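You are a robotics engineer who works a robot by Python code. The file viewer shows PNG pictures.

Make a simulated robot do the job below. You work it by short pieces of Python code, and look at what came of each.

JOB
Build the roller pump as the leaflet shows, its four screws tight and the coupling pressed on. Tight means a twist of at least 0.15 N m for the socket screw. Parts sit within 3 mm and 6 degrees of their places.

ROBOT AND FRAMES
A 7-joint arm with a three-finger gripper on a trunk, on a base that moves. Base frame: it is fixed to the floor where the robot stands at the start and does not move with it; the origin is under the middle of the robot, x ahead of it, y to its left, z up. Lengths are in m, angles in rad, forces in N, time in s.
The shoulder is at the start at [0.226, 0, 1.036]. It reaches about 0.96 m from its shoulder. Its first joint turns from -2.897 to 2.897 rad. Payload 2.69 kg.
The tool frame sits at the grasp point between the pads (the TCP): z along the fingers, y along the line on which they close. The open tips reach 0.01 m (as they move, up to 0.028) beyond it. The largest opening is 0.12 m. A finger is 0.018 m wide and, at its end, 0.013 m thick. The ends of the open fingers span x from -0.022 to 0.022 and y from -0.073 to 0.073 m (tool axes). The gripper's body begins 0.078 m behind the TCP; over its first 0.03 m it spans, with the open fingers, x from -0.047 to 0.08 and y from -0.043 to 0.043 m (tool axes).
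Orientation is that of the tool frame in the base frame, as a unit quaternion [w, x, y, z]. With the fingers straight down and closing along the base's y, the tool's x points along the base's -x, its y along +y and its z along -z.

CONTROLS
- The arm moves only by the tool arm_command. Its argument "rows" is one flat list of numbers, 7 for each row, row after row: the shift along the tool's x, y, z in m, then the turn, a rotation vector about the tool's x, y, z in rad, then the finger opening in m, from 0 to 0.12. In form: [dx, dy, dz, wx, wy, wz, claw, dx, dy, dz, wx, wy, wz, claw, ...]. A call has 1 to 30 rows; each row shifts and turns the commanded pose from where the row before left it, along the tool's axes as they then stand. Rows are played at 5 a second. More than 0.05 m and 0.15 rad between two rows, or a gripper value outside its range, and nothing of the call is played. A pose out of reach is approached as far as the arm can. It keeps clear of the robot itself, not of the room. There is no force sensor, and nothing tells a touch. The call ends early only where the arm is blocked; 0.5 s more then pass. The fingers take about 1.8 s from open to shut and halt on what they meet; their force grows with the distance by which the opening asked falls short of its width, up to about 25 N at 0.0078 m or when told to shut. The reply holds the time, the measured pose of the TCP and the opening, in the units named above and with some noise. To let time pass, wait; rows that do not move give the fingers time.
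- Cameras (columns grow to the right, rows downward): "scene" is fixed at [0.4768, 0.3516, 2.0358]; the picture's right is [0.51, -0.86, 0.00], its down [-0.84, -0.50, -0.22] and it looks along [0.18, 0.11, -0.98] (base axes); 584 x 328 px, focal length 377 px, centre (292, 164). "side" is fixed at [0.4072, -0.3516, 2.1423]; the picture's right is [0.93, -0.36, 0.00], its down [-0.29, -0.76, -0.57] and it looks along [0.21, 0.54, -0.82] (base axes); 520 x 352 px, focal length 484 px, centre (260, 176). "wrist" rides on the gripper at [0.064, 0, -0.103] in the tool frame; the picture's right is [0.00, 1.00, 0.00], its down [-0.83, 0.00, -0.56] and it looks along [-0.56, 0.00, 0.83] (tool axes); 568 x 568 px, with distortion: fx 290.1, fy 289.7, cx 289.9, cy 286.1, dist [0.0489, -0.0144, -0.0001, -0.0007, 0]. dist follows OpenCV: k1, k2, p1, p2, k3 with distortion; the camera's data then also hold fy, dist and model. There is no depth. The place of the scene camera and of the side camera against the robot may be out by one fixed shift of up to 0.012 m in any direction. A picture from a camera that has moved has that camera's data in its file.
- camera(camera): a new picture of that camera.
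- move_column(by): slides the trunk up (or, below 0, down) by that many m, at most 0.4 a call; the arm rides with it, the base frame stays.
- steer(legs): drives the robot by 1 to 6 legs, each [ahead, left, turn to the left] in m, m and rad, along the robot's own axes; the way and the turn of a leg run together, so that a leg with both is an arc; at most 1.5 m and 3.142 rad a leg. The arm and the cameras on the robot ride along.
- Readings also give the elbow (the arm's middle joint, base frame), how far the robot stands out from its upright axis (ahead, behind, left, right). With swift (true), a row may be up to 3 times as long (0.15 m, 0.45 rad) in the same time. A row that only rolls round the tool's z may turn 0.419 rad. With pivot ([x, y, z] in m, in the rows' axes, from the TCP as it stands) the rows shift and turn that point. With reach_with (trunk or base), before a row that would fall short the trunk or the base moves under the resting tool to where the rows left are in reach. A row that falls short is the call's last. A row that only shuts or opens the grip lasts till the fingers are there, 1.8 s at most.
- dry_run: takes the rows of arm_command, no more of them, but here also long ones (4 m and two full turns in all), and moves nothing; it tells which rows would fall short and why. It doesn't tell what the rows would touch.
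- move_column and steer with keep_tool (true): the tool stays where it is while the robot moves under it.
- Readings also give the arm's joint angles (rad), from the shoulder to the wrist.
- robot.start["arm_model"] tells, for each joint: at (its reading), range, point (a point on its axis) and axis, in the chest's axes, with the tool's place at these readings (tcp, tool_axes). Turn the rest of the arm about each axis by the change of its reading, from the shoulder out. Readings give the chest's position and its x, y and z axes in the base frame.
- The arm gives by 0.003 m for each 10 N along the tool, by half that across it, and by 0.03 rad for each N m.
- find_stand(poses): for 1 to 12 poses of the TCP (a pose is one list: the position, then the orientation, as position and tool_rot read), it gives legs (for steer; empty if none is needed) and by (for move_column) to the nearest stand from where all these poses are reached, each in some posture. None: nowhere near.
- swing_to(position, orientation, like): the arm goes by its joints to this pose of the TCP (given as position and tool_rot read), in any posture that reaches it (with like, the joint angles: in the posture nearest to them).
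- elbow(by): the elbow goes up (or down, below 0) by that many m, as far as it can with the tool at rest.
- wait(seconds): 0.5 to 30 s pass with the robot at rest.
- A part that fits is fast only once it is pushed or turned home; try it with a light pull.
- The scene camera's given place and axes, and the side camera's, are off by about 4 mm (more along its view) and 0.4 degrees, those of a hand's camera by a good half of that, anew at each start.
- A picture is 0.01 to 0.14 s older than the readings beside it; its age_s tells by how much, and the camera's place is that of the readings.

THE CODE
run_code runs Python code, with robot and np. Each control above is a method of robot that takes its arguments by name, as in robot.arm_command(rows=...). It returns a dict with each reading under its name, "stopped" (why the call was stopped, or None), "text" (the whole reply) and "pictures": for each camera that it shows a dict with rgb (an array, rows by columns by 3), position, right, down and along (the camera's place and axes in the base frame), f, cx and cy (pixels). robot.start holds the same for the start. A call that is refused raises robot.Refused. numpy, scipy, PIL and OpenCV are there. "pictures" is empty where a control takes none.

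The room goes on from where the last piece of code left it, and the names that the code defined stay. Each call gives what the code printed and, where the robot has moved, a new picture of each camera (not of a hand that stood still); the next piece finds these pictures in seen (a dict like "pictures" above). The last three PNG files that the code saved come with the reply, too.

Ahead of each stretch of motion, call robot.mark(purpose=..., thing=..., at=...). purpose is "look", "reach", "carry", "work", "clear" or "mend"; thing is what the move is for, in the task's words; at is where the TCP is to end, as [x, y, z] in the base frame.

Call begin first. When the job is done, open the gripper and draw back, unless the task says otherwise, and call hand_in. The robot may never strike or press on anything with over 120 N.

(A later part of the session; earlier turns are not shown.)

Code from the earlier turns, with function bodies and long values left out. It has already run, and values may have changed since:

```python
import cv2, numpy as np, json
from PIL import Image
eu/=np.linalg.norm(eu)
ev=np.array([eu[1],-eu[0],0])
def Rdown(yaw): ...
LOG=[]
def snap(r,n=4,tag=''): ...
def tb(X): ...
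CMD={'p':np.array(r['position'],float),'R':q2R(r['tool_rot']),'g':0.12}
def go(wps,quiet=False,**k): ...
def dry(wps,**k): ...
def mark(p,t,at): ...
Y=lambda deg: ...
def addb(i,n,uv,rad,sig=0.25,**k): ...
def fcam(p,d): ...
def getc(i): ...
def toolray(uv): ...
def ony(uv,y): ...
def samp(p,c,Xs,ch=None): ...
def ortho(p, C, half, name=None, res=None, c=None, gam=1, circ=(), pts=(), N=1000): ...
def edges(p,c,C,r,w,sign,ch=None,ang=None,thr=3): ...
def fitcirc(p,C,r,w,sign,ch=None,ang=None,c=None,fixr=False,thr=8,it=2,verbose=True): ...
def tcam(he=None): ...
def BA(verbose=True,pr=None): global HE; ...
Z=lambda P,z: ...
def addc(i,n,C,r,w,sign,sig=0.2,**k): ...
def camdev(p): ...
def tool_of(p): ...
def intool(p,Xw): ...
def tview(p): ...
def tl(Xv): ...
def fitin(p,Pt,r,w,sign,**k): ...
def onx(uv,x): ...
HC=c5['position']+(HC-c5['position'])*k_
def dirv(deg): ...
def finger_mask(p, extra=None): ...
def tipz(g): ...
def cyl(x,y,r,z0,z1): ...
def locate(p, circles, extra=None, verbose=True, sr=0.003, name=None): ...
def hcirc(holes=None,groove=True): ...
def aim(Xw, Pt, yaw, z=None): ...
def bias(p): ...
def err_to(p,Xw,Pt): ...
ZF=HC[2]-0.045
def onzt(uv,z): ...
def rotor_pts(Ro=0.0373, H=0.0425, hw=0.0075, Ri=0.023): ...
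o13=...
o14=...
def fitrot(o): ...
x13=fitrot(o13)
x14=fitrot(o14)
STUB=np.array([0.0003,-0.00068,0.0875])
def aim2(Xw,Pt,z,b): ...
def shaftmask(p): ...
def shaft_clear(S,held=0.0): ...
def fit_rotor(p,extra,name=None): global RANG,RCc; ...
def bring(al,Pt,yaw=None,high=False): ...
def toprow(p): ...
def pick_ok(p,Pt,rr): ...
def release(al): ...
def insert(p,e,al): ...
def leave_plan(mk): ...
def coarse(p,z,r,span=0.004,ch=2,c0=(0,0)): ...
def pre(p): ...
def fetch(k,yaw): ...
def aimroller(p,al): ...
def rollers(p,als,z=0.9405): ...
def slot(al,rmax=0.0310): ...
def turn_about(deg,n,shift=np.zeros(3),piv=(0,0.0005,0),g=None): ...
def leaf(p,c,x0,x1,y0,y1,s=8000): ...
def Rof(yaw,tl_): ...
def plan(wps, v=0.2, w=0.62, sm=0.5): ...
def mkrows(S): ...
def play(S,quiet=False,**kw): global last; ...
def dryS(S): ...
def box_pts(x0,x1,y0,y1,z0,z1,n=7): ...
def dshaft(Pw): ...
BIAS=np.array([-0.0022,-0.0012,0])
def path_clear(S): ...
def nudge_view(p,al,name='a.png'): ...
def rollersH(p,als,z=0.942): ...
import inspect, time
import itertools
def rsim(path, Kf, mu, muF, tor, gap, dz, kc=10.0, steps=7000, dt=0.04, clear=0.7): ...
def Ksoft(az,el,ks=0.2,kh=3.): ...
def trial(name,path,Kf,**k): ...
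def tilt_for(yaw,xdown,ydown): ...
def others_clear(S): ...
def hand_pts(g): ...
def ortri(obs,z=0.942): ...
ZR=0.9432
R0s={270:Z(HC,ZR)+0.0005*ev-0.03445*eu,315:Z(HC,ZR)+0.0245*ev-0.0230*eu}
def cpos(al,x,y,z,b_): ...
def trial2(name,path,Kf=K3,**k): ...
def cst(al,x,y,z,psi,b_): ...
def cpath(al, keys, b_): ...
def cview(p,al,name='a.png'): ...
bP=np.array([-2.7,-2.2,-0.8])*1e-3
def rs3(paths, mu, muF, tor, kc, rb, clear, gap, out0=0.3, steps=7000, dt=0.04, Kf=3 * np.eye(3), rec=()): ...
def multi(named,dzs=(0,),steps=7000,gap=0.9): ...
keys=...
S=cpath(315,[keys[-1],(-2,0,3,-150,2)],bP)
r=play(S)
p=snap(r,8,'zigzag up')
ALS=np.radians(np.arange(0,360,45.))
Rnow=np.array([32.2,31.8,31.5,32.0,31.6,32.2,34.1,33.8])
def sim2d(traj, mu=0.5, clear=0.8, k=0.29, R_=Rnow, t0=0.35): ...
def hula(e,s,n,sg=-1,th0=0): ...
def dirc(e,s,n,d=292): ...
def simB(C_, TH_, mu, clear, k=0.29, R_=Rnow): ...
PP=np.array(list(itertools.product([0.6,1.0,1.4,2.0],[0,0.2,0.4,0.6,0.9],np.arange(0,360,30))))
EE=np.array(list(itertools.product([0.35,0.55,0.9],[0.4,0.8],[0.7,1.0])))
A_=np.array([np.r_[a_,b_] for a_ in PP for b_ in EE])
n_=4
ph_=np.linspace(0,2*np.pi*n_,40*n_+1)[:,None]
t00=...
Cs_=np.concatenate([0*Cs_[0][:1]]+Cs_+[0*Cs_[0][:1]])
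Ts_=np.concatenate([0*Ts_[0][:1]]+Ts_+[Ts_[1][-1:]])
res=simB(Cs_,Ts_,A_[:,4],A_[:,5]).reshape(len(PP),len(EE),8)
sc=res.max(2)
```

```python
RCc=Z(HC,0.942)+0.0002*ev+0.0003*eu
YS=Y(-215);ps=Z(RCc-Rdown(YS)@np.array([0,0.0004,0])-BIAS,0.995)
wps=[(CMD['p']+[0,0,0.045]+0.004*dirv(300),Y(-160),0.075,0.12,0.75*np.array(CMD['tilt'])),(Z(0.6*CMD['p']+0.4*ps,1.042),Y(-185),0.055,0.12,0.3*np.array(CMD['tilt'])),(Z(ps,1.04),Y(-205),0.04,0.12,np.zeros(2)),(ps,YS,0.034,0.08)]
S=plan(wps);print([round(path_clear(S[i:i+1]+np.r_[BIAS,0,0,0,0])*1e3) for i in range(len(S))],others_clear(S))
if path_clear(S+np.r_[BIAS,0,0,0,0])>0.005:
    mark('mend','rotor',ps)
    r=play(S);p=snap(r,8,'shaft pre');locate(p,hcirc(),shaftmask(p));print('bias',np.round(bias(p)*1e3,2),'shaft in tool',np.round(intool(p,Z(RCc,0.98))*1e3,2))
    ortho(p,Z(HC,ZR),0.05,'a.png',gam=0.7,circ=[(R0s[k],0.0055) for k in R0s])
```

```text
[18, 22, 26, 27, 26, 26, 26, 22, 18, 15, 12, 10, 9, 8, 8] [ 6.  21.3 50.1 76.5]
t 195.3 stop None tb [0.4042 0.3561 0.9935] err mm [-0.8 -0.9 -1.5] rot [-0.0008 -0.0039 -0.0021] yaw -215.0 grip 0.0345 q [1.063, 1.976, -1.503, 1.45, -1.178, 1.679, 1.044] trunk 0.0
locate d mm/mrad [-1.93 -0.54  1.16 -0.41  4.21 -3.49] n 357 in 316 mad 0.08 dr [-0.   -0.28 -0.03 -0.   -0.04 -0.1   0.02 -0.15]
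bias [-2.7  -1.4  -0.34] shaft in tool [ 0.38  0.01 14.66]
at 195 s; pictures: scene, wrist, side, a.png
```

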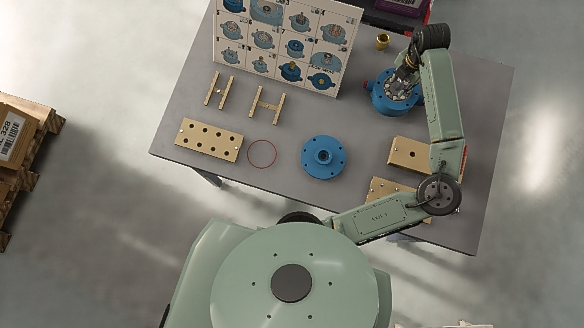

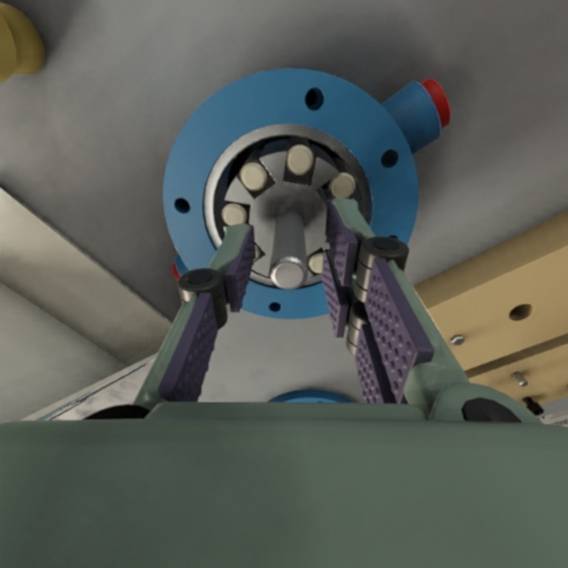

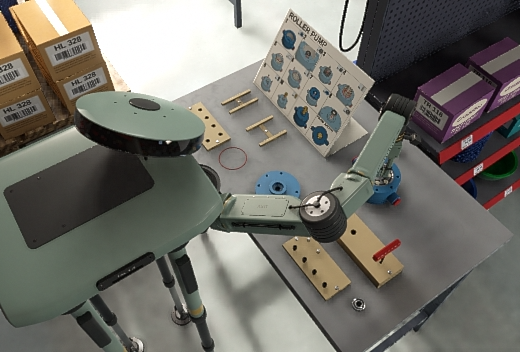

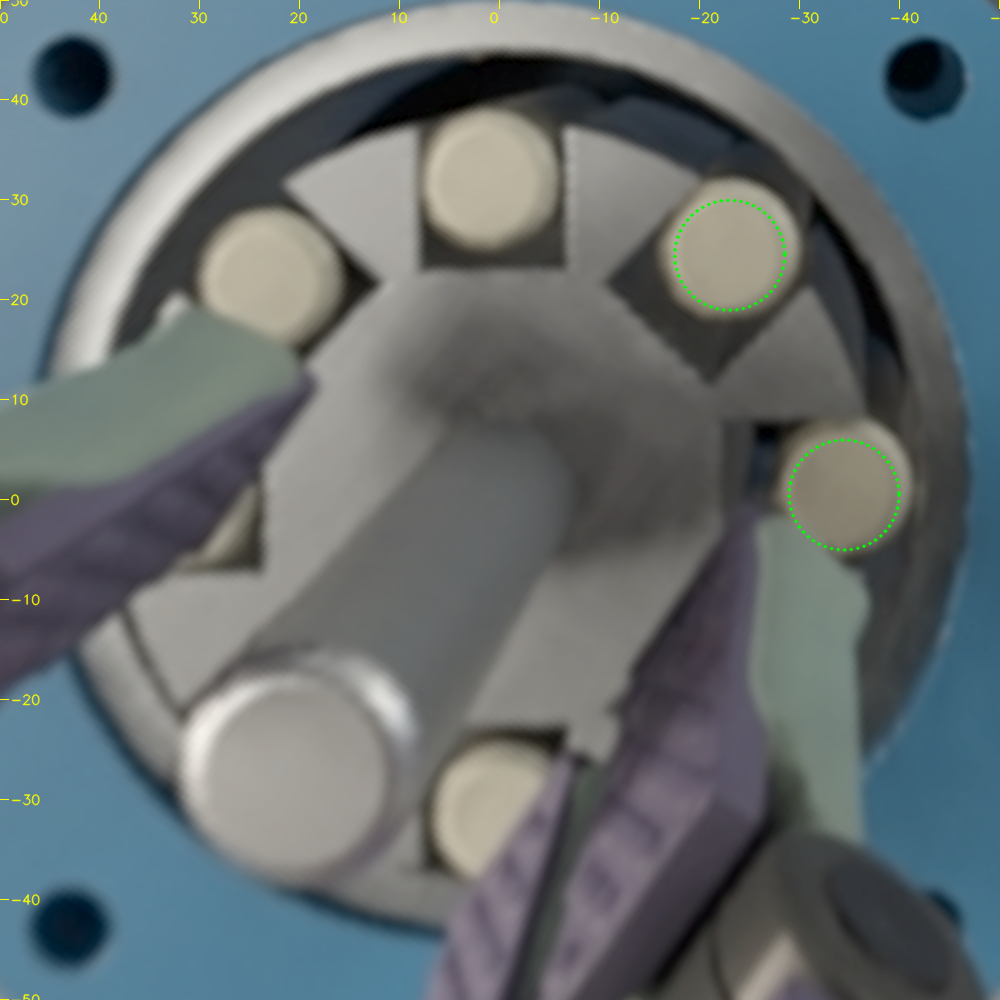

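```python
def rm(p,als=(45,0,315,270),dth=0):
    o=[]
    for al in als:
        best=None
        for R0_ in (0.031,0.0325,0.034):
            try: C_,r_,E_=fitcirc(p,Z(HC,0.942)+R0_*dirv(al+1+dth),0.007,0.0015,-1,ch=0,verbose=False,fixr=True)
            except Exception: continue
            if best is None or len(E_)>best[1]: best=(C_,len(E_))
        d=best[0]-HC;o.append((al,round(float(np.hypot(d[0],d[1]))*1e3,2),round(float((np.degrees(np.arctan2(d@eu,d@ev))-al+180)%360-180),1),best[1]))
    print(o)
rm(p)
ps=ps+np.array([0.0002,0,0])
mark('mend','rotor',ps+[0,0,0.0045])
r=go([(ps,None,0.004)],sm=0.1,quiet=True)
r=go([(ps+[0,0,0.0045],None,None,0.015)],sm=0.1)
p=snap(r,8,'shaft held');locate(p,hcirc(),shaftmask(p));print('bias',np.round(bias(p)*1e3,2),'axis in tool',np.round(intool(p,Z(HC,0.98))*1e3,2));rm(p)
ortho(p,Z(HC,ZR),0.05,'a.png',gam=0.7,circ=[(R0s[k],0.0055) for k in R0s])
```

```text
[(45, 32.03, 1.8, 70), (0, 32.03, 2.4, 66), (315, 33.55, 1.8, 67), (270, 34.3, 1.9, 47)]
t 197.3 stop None tb [0.4048 0.3556 0.9942] err mm [-0.3 -1.3 -5.3] rot [ 0.0004  0.002  -0.0044] yaw -215.0 grip 0.0152 q [1.061, 1.976, -1.503, 1.445, -1.176, 1.682, 1.042] trunk 0.0
locate d mm/mrad [-2.01 -0.5   0.56  0.07  1.45 -0.82] n 361 in 318 mad 0.08 dr [-0.17 -0.3  -0.03  0.   -0.04 -0.1   0.02 -0.17]
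bias [-2.27 -1.77 -4.74] axis in tool [-0.27  0.27 14.76]
[(45, 31.94, 0.7, 83), (0, 32.03, 1.1, 73), (315, 33.42, 0.9, 67), (270, 34.3, 1.6, 52)]
at 197 s; pictures: scene, wrist, side, a.png
```

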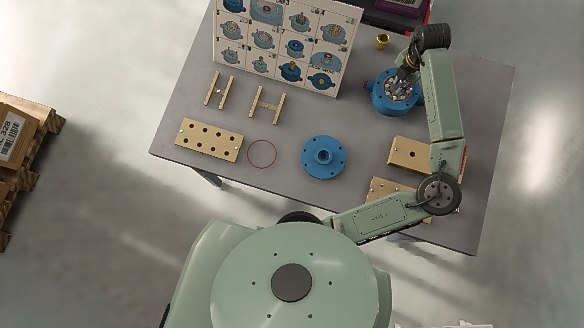

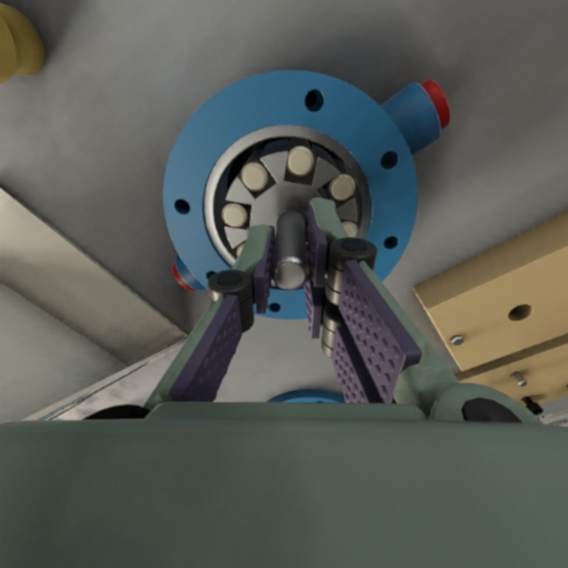

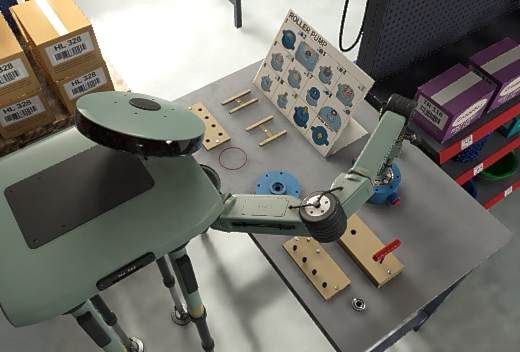

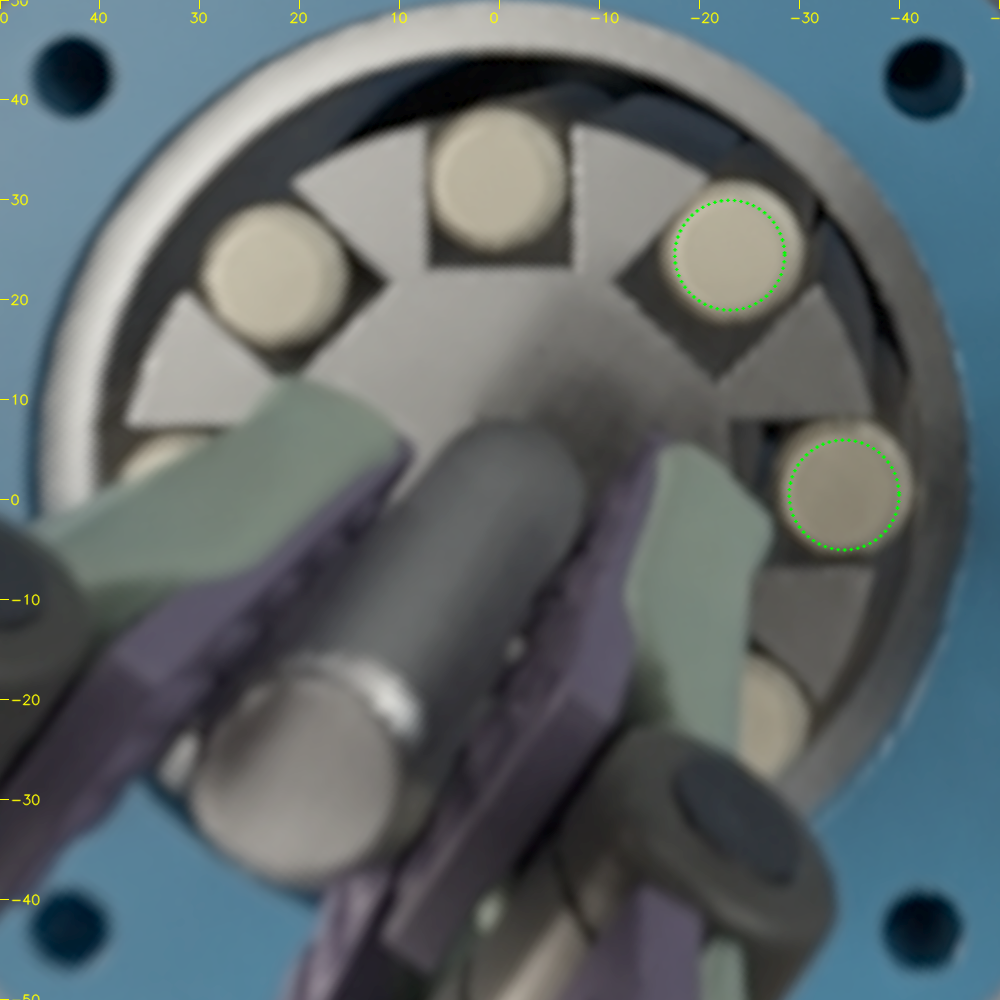

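```python
cS=ps+Rdown(YS)@np.array([0,0.0004,0])+[0,0,0.0072]
def swirl(sg,n,th0,E=0.0018,s=1.3,m=0.4,dl=140,per=6,cen=None):
    cen=cS if cen is None else cen
    S=[]
    for i in range(n*per+1):
        f_=2*np.pi*i/per;th=th0+sg*(s*f_/2/np.pi+m*np.sin(f_-np.radians(dl)))/32
        c_=cen+E*dirv(290+sg*np.degrees(f_));S.append(np.r_[c_-Rdown(YS+th)@np.array([0,0.0004,0]),YS+th,0.004])
    th=th0+sg*s*n/32;S.append(np.r_[cen-Rdown(YS+th)@np.array([0,0.0004,0]),YS+th,0.004])
    return np.array(S),th
S,thS=swirl(-1,4,0)
S=np.vstack([np.r_[ps+[0,0,0.0072],YS,0.004],S])
mark('mend','rollers',S[-1,:3])
r=play(S)
p=snap(r,8,'swirl1');locate(p,hcirc(),shaftmask(p));print('bias',np.round(bias(p)*1e3,2),'axis in tool',np.round(intool(p,Z(HC,0.98))*1e3,2));rm(p,dth=np.degrees(thS))
ortho(p,Z(HC,ZR),0.05,'a.png',gam=0.7,circ=[(Z(HC,ZR),0.0305+0.007)])
```

```text
t 203.2 stop None tb [0.4059 0.3558 0.9985] err mm [ 0.7 -0.8 -3.7] rot [ 0.0019 -0.0005 -0.0065] yaw -224.3 grip 0.0148 q [1.059, 1.995, -1.517, 1.438, -1.154, 1.674, 1.197] trunk 0.0
locate d mm/mrad [-2.66 -0.64 -0.26  0.79  5.7  -0.46] n 404 in 362 mad 0.073 dr [-0.18 -0.26  0.01 -0.   -0.02 -0.13  0.03 -0.12]
bias [-1.99 -1.48 -3.96] axis in tool [-0.32  0.73 18.24]
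[(45, 31.67, -8.8, 59), (0, 31.88, -8.1, 57), (315, 33.21, -8.6, 62), (270, 33.91, -8.0, 40)]
at 203 s; pictures: scene, wrist, side, a.png
```

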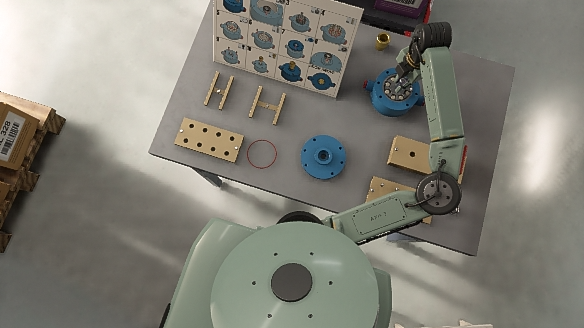

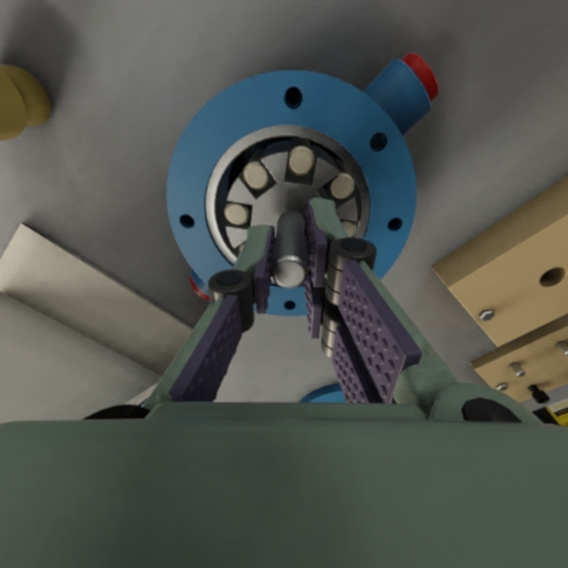

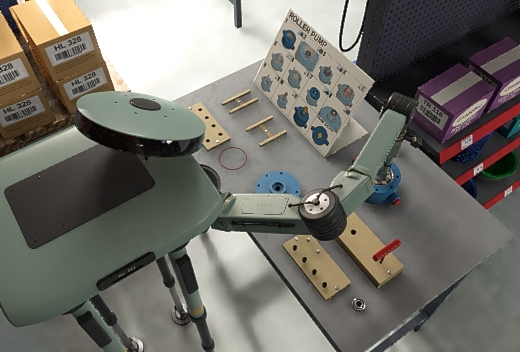

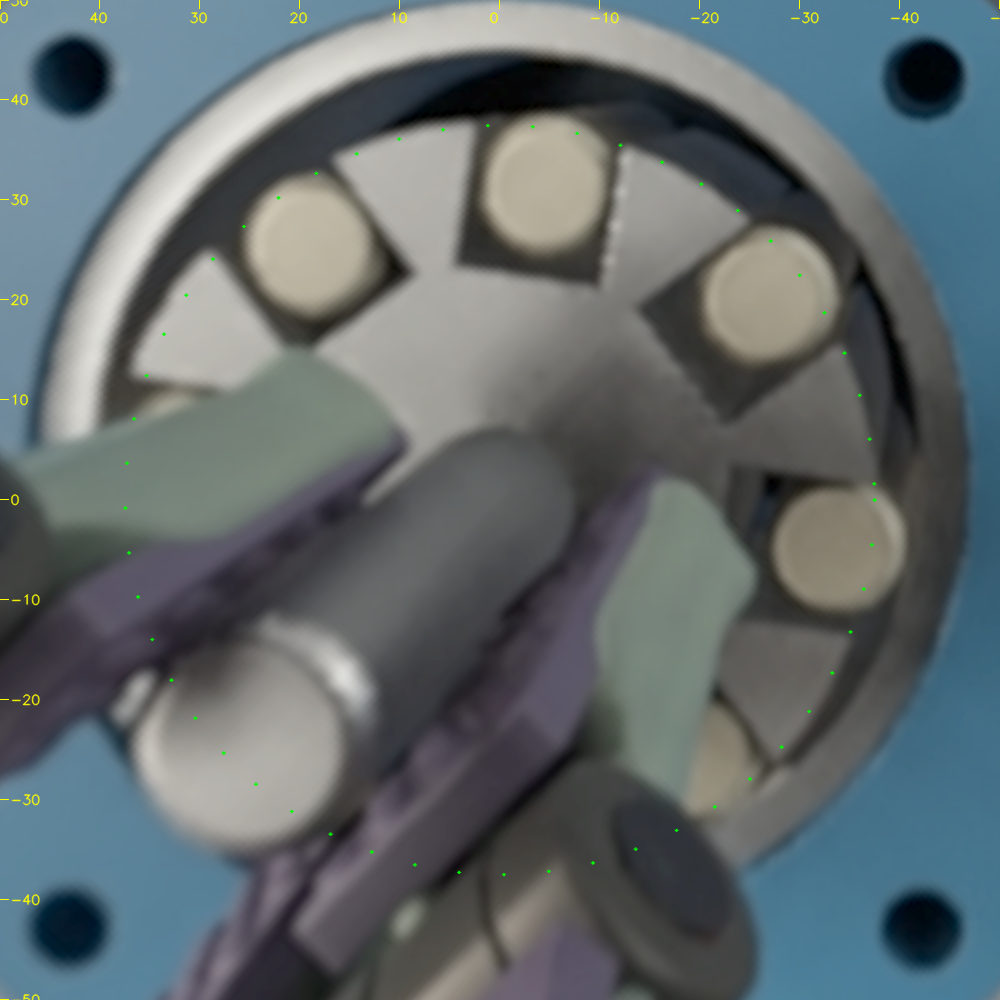

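```python
Rn2=np.array([31.9,31.7,31.3,31.9,31.4,31.9,33.9,33.3]);TH0=np.radians(-9.3)
def simC(C_,TH_,mu,clear,k,R_):
    B=C_.shape[1];an=ALS+TH_[0][:,None];D=np.stack([np.cos(an),np.sin(an)],-1);P_=D*R_[None,:,None]+0.3*np.stack([-D[...,1],D[...,0]],-1);mu=mu[:,None];cl=clear[:,None]/2;k=k[:,None]
    for i in range(1,len(C_)):
        an=ALS+TH_[i][:,None];D=np.stack([np.cos(an),np.sin(an)],-1);T_=np.stack([-D[...,1],D[...,0]],-1)
        t=((P_-C_[i][:,None])*T_).sum(2);dn=np.clip(t,-cl,cl)-t
        vw=(D*(C_[i]-C_[i-1])[:,None]).sum(2)+7*(TH_[i]-TH_[i-1])[:,None]*np.sign(dn)
        P_=P_+T_*dn[...,None]+D*np.clip(k*vw,-mu*np.abs(dn),mu*np.abs(dn))[...,None]
        P_=P_+D*np.maximum(30-((P_-C_[i][:,None])*D).sum(2),0)[...,None]
        P_=P_-D*np.maximum(np.hypot(P_[...,0]-3.05,P_[...,1])-34.5,0)[...,None]
    return ((P_-C_[-1][:,None])*D).sum(2)
rg=np.random.default_rng(0)
def evalW(W,NS=16,seed=1):
    # W: M x K x 3 waypoints (v,u mm, turn mm at R=32)
    M,K,_=W.shape;g_=np.random.default_rng(seed)
    Wf=np.concatenate([np.tile([0,0,TH0*32],(M,1,1)),W,np.zeros((M,1,3))],1)[:,None]+0*np.zeros((1,NS,1,1))
    nz=g_.normal(0,1,(NS,K+2,3))*[0.25,0.25,0.15]+g_.normal(0,0.35,(NS,1,3))*[1,1,0];nz[:,0]=0;nz[:,-1]=0
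    Wf=(Wf+nz).reshape(M*NS,K+2,3);t=np.linspace(0,K+1,(K+1)*8+1);j=np.minimum(t.astype(int),K);T_=(Wf[:,j]+(Wf[:,j+1]-Wf[:,j])*(t-j)[None,:,None]).transpose(1,0,2)
    mu=np.tile(g_.choice([0.4,0.8,2.],NS),M);cl=np.tile(g_.uniform(0.7,1.2,NS),M);k=np.tile(g_.choice([0.29,0.44],NS),M)
    res=simC(T_[...,:2],T_[...,2]/32,mu,cl,k,Rn2).reshape(M,NS,8)
    pen=np.maximum(np.hypot(W[...,0]-3.05,W[...,1])-3.5,0).sum(1)
    return res.max(2).mean(1)+0.15*np.maximum(res-31.5,0).mean((1,2))+pen,res
t0=time.time();best={}
for K in (6,10):
    f_=np.arange(K)*np.pi/2;m_=np.c_[0.8+1.0*np.cos(f_+5.06),-0.5+1.5*np.sin(f_+5.06),TH0*32*(1-(np.arange(K)+1)/(K+1))];sd_=np.ones((K,3))*1.0
    for it in range(45):
        W=m_+sd_*rg.normal(size=(100,K,3));sc,_=evalW(W,NS=8,seed=it);el=W[np.argsort(sc)[:15]];m_=0.4*m_+0.6*el.mean(0);sd_=0.7*sd_+0.3*el.std(0)+0.015
    sc,res=evalW(m_[None],NS=200,seed=999);best[K]=m_
    print(K,np.round(m_,1).tolist(),res[0].mean(0).round(1),np.percentile(res[0].max(1),[10,50,90]).round(2),round(time.time()-t0))
```

```text
6 [[1.2, -2.6, -4.2], [1.6, 1.5, -2.1], [0.9, -2.0, -2.4], [0.2, -0.6, -3.6], [1.1, -1.8, -2.6], [1.8, 1.1, -1.3]] [32.4 31.8 31.5 31.3 31.4 32.2 32.1 32.3] [32.33 32.63 32.92] 2
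10 [[0.9, -2.3, -4.3], [1.2, 0.7, -3.1], [1.1, -0.1, -4.1], [0.7, -0.7, -3.9], [0.9, -1.8, -3.2], [1.4, 1.6, -2.0], [1.0, 0.7, -2.6], [1.4, 0.0, -2.5], [0.9, -2.3, -2.1], [2.0, 0.9, -1.1]] [32.4 31.9 31.6 31.5 31.3 32.2 32.1 32.5] [32.46 32.75 33.1 ] 5
at 203 s; pictures: none, as the robot has not moved
```

```python
print('STUB',STUB)
K=4;m_=best[6][[0,1,4,5]].copy();sd_=np.ones((K,3))*0.6
for it in range(60):
    W=m_+sd_*rg.normal(size=(150,K,3));sc,_=evalW(W,NS=12,seed=it);el=W[np.argsort(sc)[:20]];m_=0.4*m_+0.6*el.mean(0);sd_=0.7*sd_+0.3*el.std(0)+0.01
sc,res=evalW(m_[None],NS=200,seed=999);best[4]=m_
print(np.round(m_,1).tolist(),res[0].mean(0).round(1),np.percentile(res[0].max(1),[10,50,90]).round(2))
```

```text
STUB [ 0.0003 -0.0007  0.0875]
[[1.0, -2.6, -4.0], [0.7, 2.0, -1.4], [0.0, -1.4, -1.1], [1.6, 1.6, -0.8]] [32.3 31.9 31.7 31.  31.3 32.2 32.2 32.4] [32.43 32.64 32.94]
at 203 s; pictures: none, as the robot has not moved
```

```python
cL=cS+[0,0,0.009]
def rw(v_,u_,tn,dz=0): return np.r_[cL+v_*1e-3*ev+u_*1e-3*eu+[0,0,dz*1e-3]-Rdown(YS+tn/32)@np.array([0,0.0004,0]),YS+tn/32,0.004]
def rpath(keys):
    S=[]
    for k0,k1 in zip(keys[:-1],keys[1:]):
        for t in np.arange(1,k1[4]+1)/k1[4]: S.append(rw(*(np.array(k0[:4])*(1-t)+np.array(k1[:4])*t)))
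    return np.array(S)
S=rpath([(0,0,-5.2,-9,0),(0,0,-5.2,0,3),(0,0,-5.2,0,1),(1.0,-2.9,-4.0,0,3),(1.0,-2.9,-4.0,0,1),(0.7,2.2,-1.4,0,5)])
mark('mend','rollers',S[-1,:3])
r=play(S)
p=snap(r,8,'wide1');locate(p,hcirc(),shaftmask(p));print('bias',np.round(bias(p)*1e3,2))
t_,R_=tool_of(p);print('rotor axis rel housing',np.round((tb(t_+R_@np.array([0,0.0004,0.06]))-tb(HC))*1e3,2))
ortho(p,Z(HC,ZR),0.05,'a.png',gam=0.7,circ=[(Z(HC,ZR)+0.0305*dirv(al-2),0.007) for al in (45,0,315,270)])
```

```text
t 206.2 stop None tb [0.406  0.3572 1.0089] err mm [ 0.3 -1.8 -2.3] rot [ 0.0039 -0.0008 -0.0015] yaw -217.5 grip 0.0148 q [1.051, 1.997, -1.496, 1.417, -1.157, 1.7, 1.073] trunk 0.0
locate d mm/mrad [-2.32  0.03  0.95 -0.66  2.15 -0.88] n 403 in 361 mad 0.083 dr [-0.18 -0.26 -0.03 -0.   -0.05 -0.13 -0.01 -0.02]
bias [-1.99 -1.73 -1.35]
rotor axis rel housing [1.15 2.1  5.59]
at 206 s; pictures: scene, wrist, side, a.png
```

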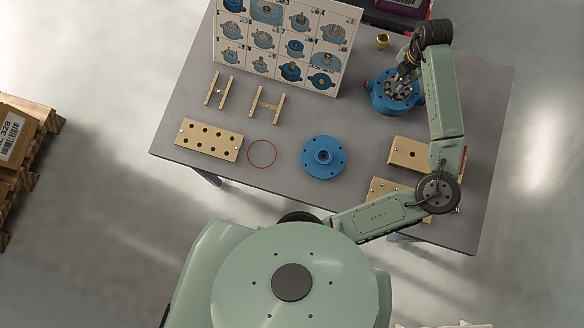

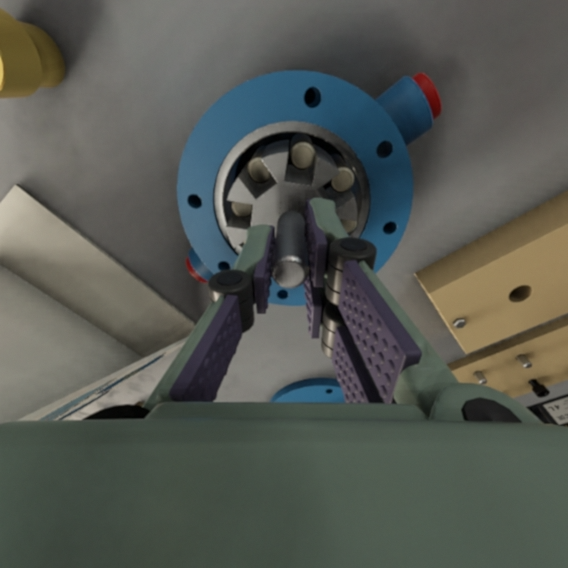

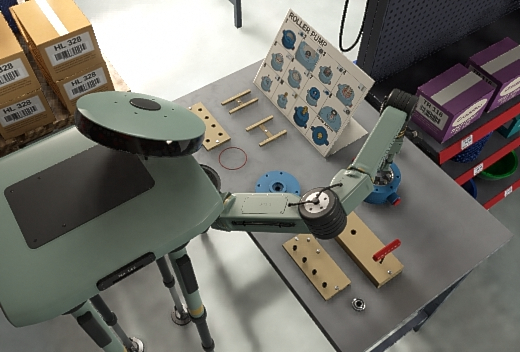

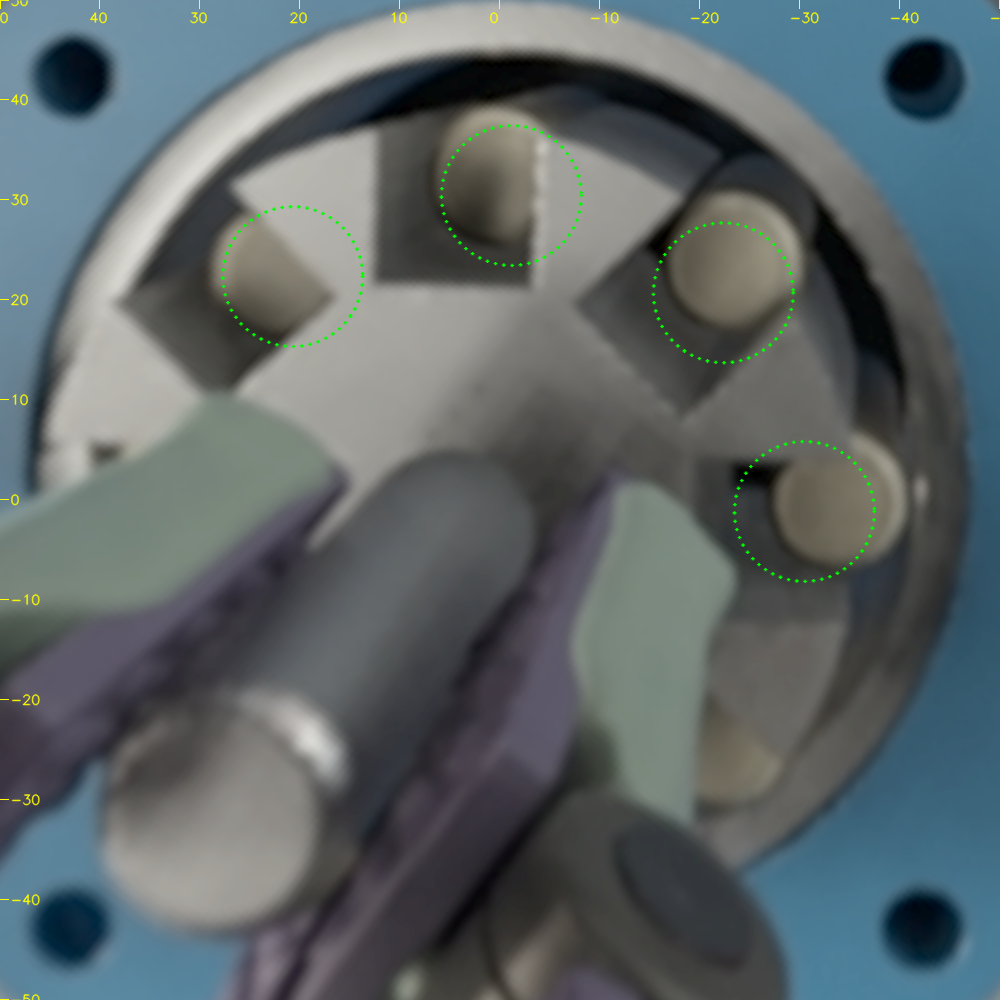

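```python
print([(i,LOG[i]['tag']) for i in range(72,len(LOG))])
def rm2(p,al,dth,R0_=0.0335):
    # outer and inner edge of the silhouette along the slot's axis
    C_,r_,E_=fitcirc(p,Z(HC,0.942)+R0_*dirv(al+dth),0.007,0.0015,-1,ch=0,verbose=False,fixr=False,ang=np.r_[np.arange(al+dth-45,al+dth+46,5.),np.arange(al+dth+135,al+dth+226,5.)])
    d=C_-HC;return round(float(np.hypot(d[0],d[1]))*1e3,2),round(float((np.degrees(np.arctan2(d@eu,d@ev))-al+180)%360-180),1),round(r_*1e3,2),len(E_)
ims=[]
for i,dth in ((77,1),(78,-8.5),(79,0)):
    print(LOG[i]['tag'],rm2(LOG[i],270,dth),rm2(LOG[i],315,dth),rm2(LOG[i],0,dth+1,0.032))
    ims.append(np.vstack([ortho(LOG[i],Z(HC,0.9425)+0.0335*dirv(al+dth),0.012,None,gam=0.8,N=400,circ=[(Z(HC,0.9425)+0.0335*dirv(al+dth),0.007)]) for al in (270,315,0)]))
Image.fromarray(np.hstack(ims)).save('a.png')
```

```text
[(72, 'spin mid'), (73, 'after spin'), (74, 'zigzag end'), (75, 'zigzag up'), (76, 'shaft pre'), (77, 'shaft held'), (78, 'swirl1'), (79, 'wide1')]
shaft held (34.73, 1.0, np.float64(6.54), 38) (34.23, 1.6, np.float64(6.67), 35) (32.03, 1.3, np.float64(7.0), 33)
swirl1 (34.31, -8.5, np.float64(6.58), 38) (33.79, -7.9, np.float64(6.64), 38) (32.1, -7.8, np.float64(6.69), 37)
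wide1 (34.13, -0.8, np.float64(6.6), 35) (33.43, 0.7, np.float64(6.59), 38) (32.68, 1.1, np.float64(6.48), 31)
at 206 s; pictures: a.png
```

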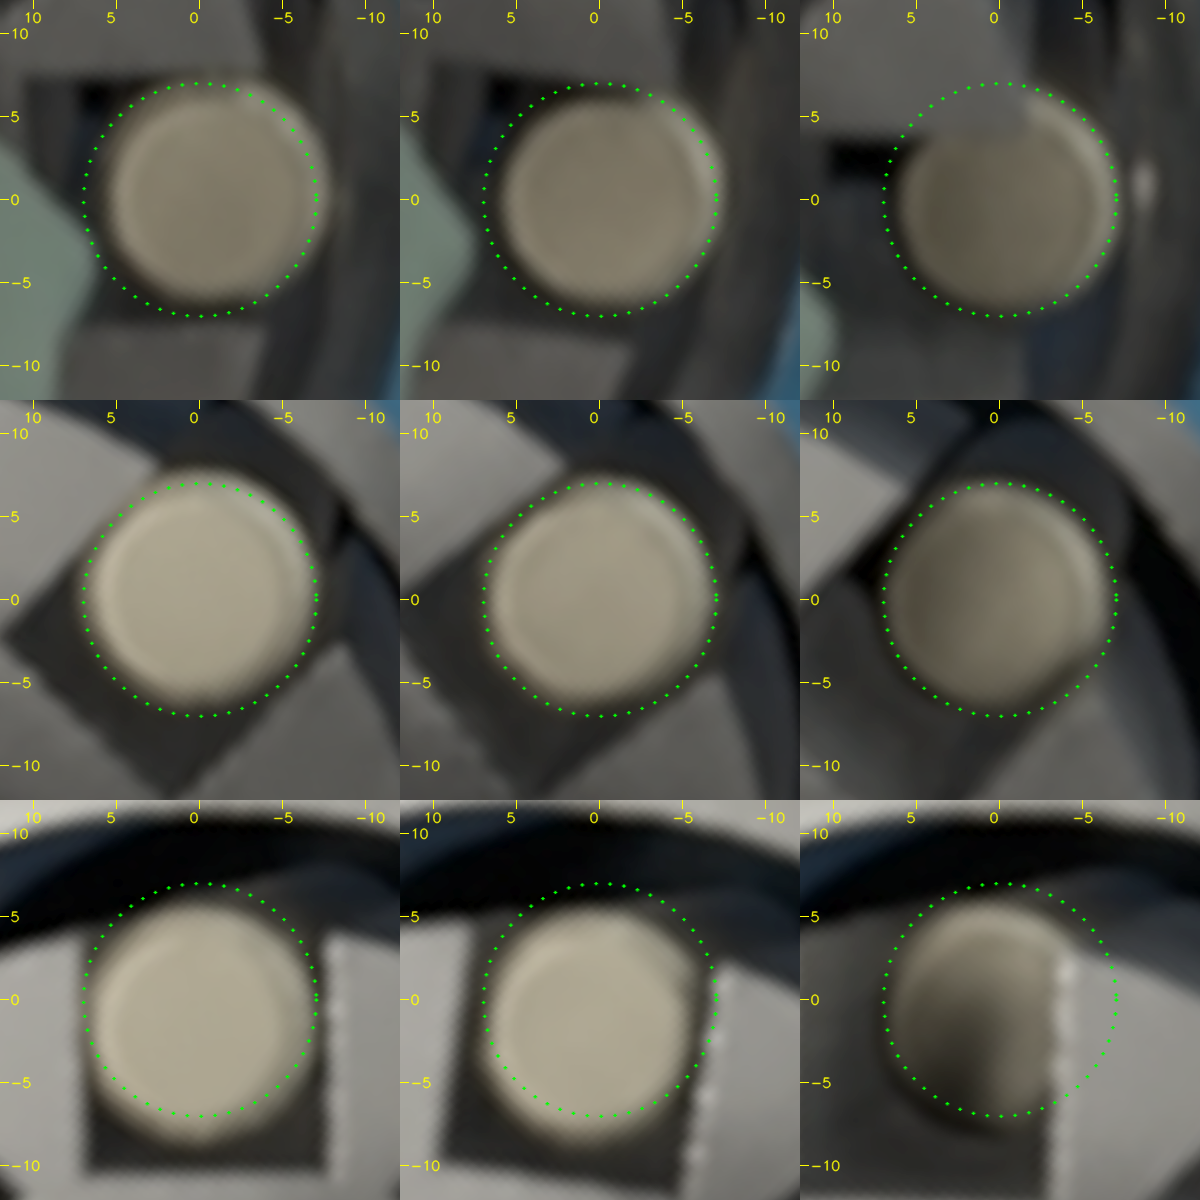

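```python
print('ZF',ZF)
for i,l in enumerate(LOG[:34]): print(i,l['tag'],tb(tool_of(l)[0]),l['grip'])
print(x13,x14,o13,o14) if False else None
```

```text
ZF 0.8992570495019349
0 stand [0.1792 0.435  1.1194] 0.1201
1 b1a [0.1936 0.3657 1.0403] 0.0802
2 b1b [0.1967 0.364  0.9547] 0.0488
3 b1c [0.231  0.4464 0.9146] 0.0466
4 b1 held [0.2299 0.4472 0.911 ] 0.0342
5 b1 hover [0.4033 0.3562 0.9949] 0.0342
6 b1 low [0.4017 0.3543 0.9373] 0.0342
7 b1 in [0.4015 0.3553 0.9301] 0.0342
8 b1 in2 [0.4016 0.3553 0.93  ] 0.0342
9 b1 in3 [0.4016 0.3553 0.9299] 0.0342
10 b1 free [0.4012 0.3546 0.9392] 0.0393
11 rotor hover [0.2242 0.2548 1.061 ] 0.0362
12 rotor pre [0.2254 0.2527 0.9918] 0.0302
13 rotor held [0.2254 0.2526 0.9919] 0.0155
14 rotor over [0.4039 0.3554 1.0486] 0.0149
15 rotor in [0.4035 0.3554 0.9962] 0.0149
16 rotor home [0.4    0.356  0.9799] 0.0149
17 rotor pushed [0.4007 0.3557 0.9795] 0.0149
18 rotor free [0.4007 0.3559 1.045 ] 0.0276
19 leaflet [0.196  0.6807 1.0581] 0.0276
20 rack [0.1099 0.7956 0.9698] 0.0264
21 r4 pre [0.1074 0.7977 0.936 ] 0.0245
22 r4 held [0.1094 0.7961 0.9355] 0.0137
23 r4 hover [0.4006 0.3864 1.0054] 0.0137
24 r4 in [0.4032 0.385  0.9909] 0.0137
25 r4 released [0.4031 0.3852 0.9765] 0.0211
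26 r8 pre [0.0578 0.7955 0.9348] 0.0233
27 roller hover [0.3819 0.3769 1.0059] 0.0138
28 roller in [0.3829 0.3775 0.9761] 0.0138
29 roller released [0.3819 0.3777 0.9761] 0.0212
30 r3 pre [0.1097 0.8431 0.9325] 0.0235
31 roller hover [0.4323 0.3524 1.0055] 0.0136
32 roller in [0.4377 0.3531 0.9735] 0.0136
33 roller released [0.4347 0.3543 0.9759] 0.0209
at 206 s; pictures: none, as the robot has not moved
```

```python
def simD(T_,mu,clear,k,P0):
    # T_: n x B x 3 (v,u,angle); P0: B x 8 x 2 ; returns positions
    P_=P0.copy();mu=mu[:,None];cl=clear[:,None]/2;k=k[:,None];C_=T_[...,:2];TH_=T_[...,2]
    for i in range(1,len(C_)):
        an=ALS+TH_[i][:,None];D=np.stack([np.cos(an),np.sin(an)],-1);Tn=np.stack([-D[...,1],D[...,0]],-1)
        t=((P_-C_[i][:,None])*Tn).sum(2);dn=np.clip(t,-cl,cl)-t
        vw=(D*(C_[i]-C_[i-1])[:,None]).sum(2)+7*(TH_[i]-TH_[i-1])[:,None]*np.sign(dn)
        P_=P_+Tn*dn[...,None]+D*np.clip(k*vw,-mu*np.abs(dn),mu*np.abs(dn))[...,None]
        P_=P_+D*np.maximum(30-((P_-C_[i][:,None])*D).sum(2),0)[...,None]
        P_=P_-D*np.maximum(np.hypot(P_[...,0]-3.05,P_[...,1])-34.55,0)[...,None]
    return P_
def dens(W,n=10):
    W=np.array(W,float);t=np.linspace(0,len(W)-1,(len(W)-1)*n+1);j=np.minimum(t.astype(int),len(W)-2);return W[j]+(W[j+1]-W[j])*(t-j)[:,None]
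R77=np.array([32.0,31.9,31.5,32.0,31.5,32.2,34.4,33.9]);P77=np.c_[np.cos(ALS+0.012),np.sin(ALS+0.012)]*R77[:,None]
for mu_ in (0.04,0.08,0.15,0.3):
  for cl_ in (0.8,1.4):
    for e_ in (0.25,0.5):
        f_=np.linspace(0,8*np.pi,161);az=np.radians(290)-f_+np.radians(20);T1=np.c_[e_*np.cos(az),e_*np.sin(az),-(1.3*f_/2/np.pi+0.35*np.sin(f_-np.radians(140)))/32];T1=np.vstack([[0,0,0],T1,[0,0,-5.2/32]])
        one=np.ones(1);P1=simD(T1[:,None],one*mu_,one*cl_,one*0.29,P77[None])
        T2=dens([(0.2,0,-5.2/32),(1.2,-2.7,-4/32),(1.15,2.1,-1.4/32)]);P2=simD(T2[:,None],one*mu_,one*cl_,one*0.29,P1)
        n1=np.hypot(*P1[0].T);n2=np.hypot(*P2[0].T);ix=[1,0,7,6]
        print(mu_,cl_,e_,np.round((n1-R77)[ix],2),np.round((n2-n1)[ix],2),np.round(np.degrees(np.arctan2(P2[0,ix,1],P2[0,ix,0])-ALS[ix]+np.pi)%360-180,1))
print('seen       [-0.27 -0.05 -0.33 -0.4 ] [?  +0.45 -0.36 -0.18]  angles [? 1.1 0.7 -0.8]')
```

```text
0.04 0.8 0.25 [ 0.08 -0.01 -0.15 -0.44] [ 0.29  0.04 -0.17  0.07] [-1.8  0.6  0.7 -1.4]
0.04 0.8 0.5 [-0.01 -0.05 -0.18 -0.44] [ 0.38  0.04 -0.17  0.07] [-1.8  0.6  0.7 -1.4]
0.04 1.4 0.25 [ 0.03 -0.05 -0.18 -0.41] [ 0.34  0.02 -0.17  0.01] [-2.4  0.1  0.2 -1.9]
0.04 1.4 0.5 [-0.05 -0.09 -0.21 -0.41] [ 0.42  0.01 -0.17  0.01] [-2.4  0.1  0.2 -1.9]
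0.08 0.8 0.25 [ 0.25  0.05 -0.24 -0.44] [ 0.14  0.09 -0.39  0.04] [-1.8  0.6  0.7 -1.4]
0.08 0.8 0.5 [ 0.07 -0.02 -0.33 -0.44] [ 0.3   0.08 -0.39  0.04] [-1.8  0.6  0.7 -1.4]
0.08 1.4 0.25 [ 0.19  0.02 -0.26 -0.42] [ 0.18  0.07 -0.37 -0.03] [-2.4  0.1  0.2 -1.9]
0.08 1.4 0.5 [ 0.04 -0.07 -0.36 -0.44] [ 0.32  0.06 -0.37 -0.03] [-2.4  0.1  0.2 -1.9]
0.15 0.8 0.25 [ 0.53  0.15 -0.27 -0.45] [ 0.41  0.18 -0.77 -0.11] [-1.9  0.6  0.7 -1.4]
0.15 0.8 0.5 [ 0.21  0.03 -0.59 -0.63] [ 0.44  0.17 -0.76  0.03] [-1.9  0.6  0.8 -1.4]
0.15 1.4 0.25 [ 0.45  0.13 -0.28 -0.42] [ 0.31  0.16 -0.7  -0.18] [-2.4  0.1  0.2 -1.9]
0.15 1.4 0.5 [ 0.19 -0.02 -0.59 -0.65] [ 0.34  0.15 -0.7  -0.09] [-2.4  0.1  0.2 -1.9]
0.3 0.8 0.25 [ 0.73  0.29 -0.23 -0.46] [ 0.47  0.3  -0.85 -0.44] [-1.9  0.6  0.8 -1.4]
0.3 0.8 0.5 [ 0.4   0.12 -0.91 -0.77] [ 0.5   0.27 -0.84 -0.13] [-1.9  0.6  0.8 -1.4]
0.3 1.4 0.25 [ 0.63  0.29 -0.24 -0.44] [ 0.36  0.28 -0.77 -0.51] [-2.4  0.   0.2 -1.9]
0.3 1.4 0.5 [ 0.37  0.08 -0.9  -0.8 ] [ 0.39  0.25 -0.76 -0.22] [-2.4  0.1  0.3 -1.9]
seen       [-0.27 -0.05 -0.33 -0.4 ] [?  +0.45 -0.36 -0.18]  angles [? 1.1 0.7 -0.8]
at 206 s; pictures: none, as the robot has not moved
```

```python
Rn3=np.array([32.4,32.0,32.1,32.0,31.3,31.9,33.85,33.25]);c3=np.array([1.15,2.1,-1.4/32])
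Dn=np.c_[np.cos(ALS+c3[2]),np.sin(ALS+c3[2])];Tn_=np.c_[-Dn[:,1],Dn[:,0]]
tt=Tn_@c3[:2]-0.35;P3=Dn*np.sqrt(Rn3**2-tt**2)[:,None]+Tn_*tt[:,None]
def evalW(W,NS=10,seed=1,fin=0.,P0=None,c0=None,mus=(0.06,0.1,0.16),lam=0.004):
    P0=P3 if P0 is None else P0;c0=c3 if c0 is None else c0
    M,K,_=W.shape;g_=np.random.default_rng(seed)
    Wf=np.concatenate([np.tile(c0*[1,1,32],(M,1,1)),W,np.tile([0,0,fin],(M,1,1))],1);ln=np.linalg.norm(np.diff(Wf,axis=1)*[1,1,0.5],axis=2).sum(1);Wf=Wf[:,None]
    nz=g_.normal(0,1,(NS,K+2,3))*[0.25,0.25,0.15]+g_.normal(0,0.3,(NS,1,3))*[1,1,0];nz[:,0]=0;nz[:,-1]=0
    Wf=(Wf+nz).reshape(M*NS,K+2,3);t=np.linspace(0,K+1,(K+1)*6+1);j=np.minimum(t.astype(int),K);T_=(Wf[:,j]+(Wf[:,j+1]-Wf[:,j])*(t-j)[None,:,None]).transpose(1,0,2)/[1,1,32]
    mu=np.tile(g_.choice(mus,NS),M);cl=np.tile(g_.uniform(0.6,1.0,NS),M);k=np.tile(g_.choice([0.29,0.44],NS),M)
    res=np.linalg.norm(simD(T_,mu,cl,k,np.tile(P0,(M*NS,1,1))),axis=2).reshape(M,NS,8)
    pen=np.maximum(np.hypot(W[...,0]-3.05,W[...,1])-3.5,0).sum(1)
    return (np.log(np.exp(4*(res-32)).sum(2))/4).mean(1)+pen+lam*ln,res
def cem(K,fin=0.,its=90,seed=0,init=None,**k):
    g_=np.random.default_rng(seed);m_=np.c_[np.ones(K),np.zeros(K),np.linspace(0,fin,K)] if init is None else np.array(init,float);sd_=np.ones((K,3))*[1.3,1.5,3]*(1 if init is None else 0.4)
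    for it in range(its):
        W=m_+sd_*g_.normal(size=(140,K,3));sc,_=evalW(W,NS=6,seed=it,fin=fin,**k);el=W[np.argsort(sc)[:18]];m_=0.4*m_+0.6*el.mean(0);sd_=0.8*sd_+0.2*el.std(0)+0.01
    sc,res=evalW(m_[None],NS=200,seed=999,fin=fin,**k)
    print(K,fin,np.round(m_,1).tolist(),'\n  ',res[0].mean(0).round(1),np.percentile(res[0].max(1),[10,50,90]).round(2));return m_
t0=time.time()
for K,seed in ((3,0),(4,0),(6,0),(6,1),(8,0),(12,0)): best[K,seed]=cem(K,seed=seed)
print(time.time()-t0)
```

```text
3 0.0 [[1.2, -2.9, -0.4], [2.6, -0.6, 4.3], [0.9, 2.5, -2.9]] 
   [32.4 32.3 32.5 32.1 31.5 32.2 32.8 32.6] [32.66 32.85 33.09]
4 0.0 [[2.1, -3.2, -4.7], [-0.2, 1.0, 6.4], [2.4, -0.9, 3.9], [0.3, 1.9, -2.3]] 
   [32.3 32.2 32.3 32.2 31.5 32.3 32.3 32. ] [32.35 32.58 32.89]
6 0.0 [[0.2, -1.4, 0.3], [1.6, -0.2, 1.1], [1.1, 0.4, 1.1], [2.4, -2.0, -0.8], [0.2, 1.6, -7.5], [1.2, -2.5, -8.5]] 
   [32.3 32.1 32.2 32.3 31.5 32.2 32.3 32.3] [32.35 32.54 32.81]
6 0.0 [[2.1, -3.0, -3.7], [-0.1, 0.7, 5.6], [2.5, -1.0, 3.2], [0.4, 1.9, -2.7], [1.6, -1.2, 1.7], [0.4, 1.9, -3.1]] 
   [32.3 32.2 32.2 32.1 31.5 32.2 32.3 31.9] [32.3  32.49 32.81]
8 0.0 [[0.4, -1.5, -0.3], [1.8, 0.3, 1.1], [0.7, -2.0, 3.6], [1.8, -0.8, 4.2], [1.8, -0.2, 4.0], [2.6, -1.7, 3.2], [0.2, 1.7, -4.6], [1.2, -2.2, -5.7]] 
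   [32.3 31.8 32.1 32.3 31.5 32.3 32.2 32.2] [32.35 32.46 32.67]
12 0.0 [[0.7, -0.5, -1.1], [1.5, 0.2, -0.5], [0.5, -1.4, 0.9], [1.8, 0.3, 1.4], [2.4, -1.8, 0.1], [0.6, 1.1, -3.8], [1.7, 0.0, -3.7], [0.8, -1.9, -1.7], [2.3, -0.7, -1.0], [2.2, -1.7, -0.9], [0.4, 1.6, -6.8], [0.9, -2.1, -3.3]] 
   [32.2 32.3 32.  32.1 31.5 32.2 32.1 32. ] [32.29 32.43 32.67]
18.420548915863037
at 206 s; pictures: none, as the robot has not moved
```

```python
W4=best[4,0]
for mus in ((0.03,),(0.3,),(0.8,)):
    sc,res=evalW(W4[None],NS=100,seed=5,mus=mus);print(mus,res[0].mean(0).round(1),np.percentile(res[0].max(1),[10,50,90]).round(2))
keys=[(0.7,2.2,-1.4,0,0),(1.9,-3.3,-4.7,0,4),(1.9,-3.3,-4.7,0,1),(-0.5,1.1,6.4,0,5),(-0.5,1.1,6.4,0,1),(2.4,-1.0,3.9,0,3),(2.4,-1.0,3.9,0,1),(0.0,2.1,-2.3,0,4),(0.0,2.1,-2.3,0,1),(-0.2,-0.1,0,0,3)]
S=rpath(keys)
mark('mend','rollers',S[-1,:3])
r=play(S)
p=snap(r,8,'wide2');locate(p,hcirc(),shaftmask(p));print('bias',np.round(bias(p)*1e3,2))
t_,R_=tool_of(p);print('rotor axis rel housing',np.round((tb(t_+R_@np.array([0,0.0004,0.06]))-tb(HC))*1e3,2))
print(rm2(p,270,0,0.0325),rm2(p,315,0,0.0325),rm2(p,0,0,0.032))
ortho(p,Z(HC,ZR),0.05,'a.png',gam=0.7,circ=[(Z(HC,ZR)+0.0305*dirv(al),0.007) for al in (45,0,315,270)])
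```

```text
(0.03,) [32.1 31.7 32.  31.9 31.5 32.  32.7 32.5] [32.61 32.72 33.  ]
(0.3,) [32.8 32.6 33.1 32.2 31.5 32.3 32.6 32.6] [32.92 33.26 33.67]
(0.8,) [32.8 32.7 33.2 32.2 31.5 32.3 32.9 33.6] [33.22 33.6  34.18]
t 211.9 stop None tb [0.4046 0.3563 1.0125] err mm [-0.5 -0.5  1.3] rot [ 0.0027  0.0035 -0.0064] yaw -215.0 grip 0.0148 q [1.054, 1.998, -1.491, 1.417, -1.155, 1.705, 1.031] trunk 0.0
locate d mm/mrad [-1.74 -0.3  -0.1  -0.27 -0.05 -0.25] n 379 in 330 mad 0.085 dr [-0.21 -0.27 -0.03 -0.   -0.07 -0.15  0.04 -0.02]
bias [-2.23 -0.83  1.2 ]
rotor axis rel housing [0.08 0.72 8.14]
(33.05, -0.2, np.float64(6.6), 34) (33.1, 0.2, np.float64(6.6), 38) (33.01, 1.2, np.float64(6.48), 33)
at 212 s; pictures: scene, wrist, side, a.png
```

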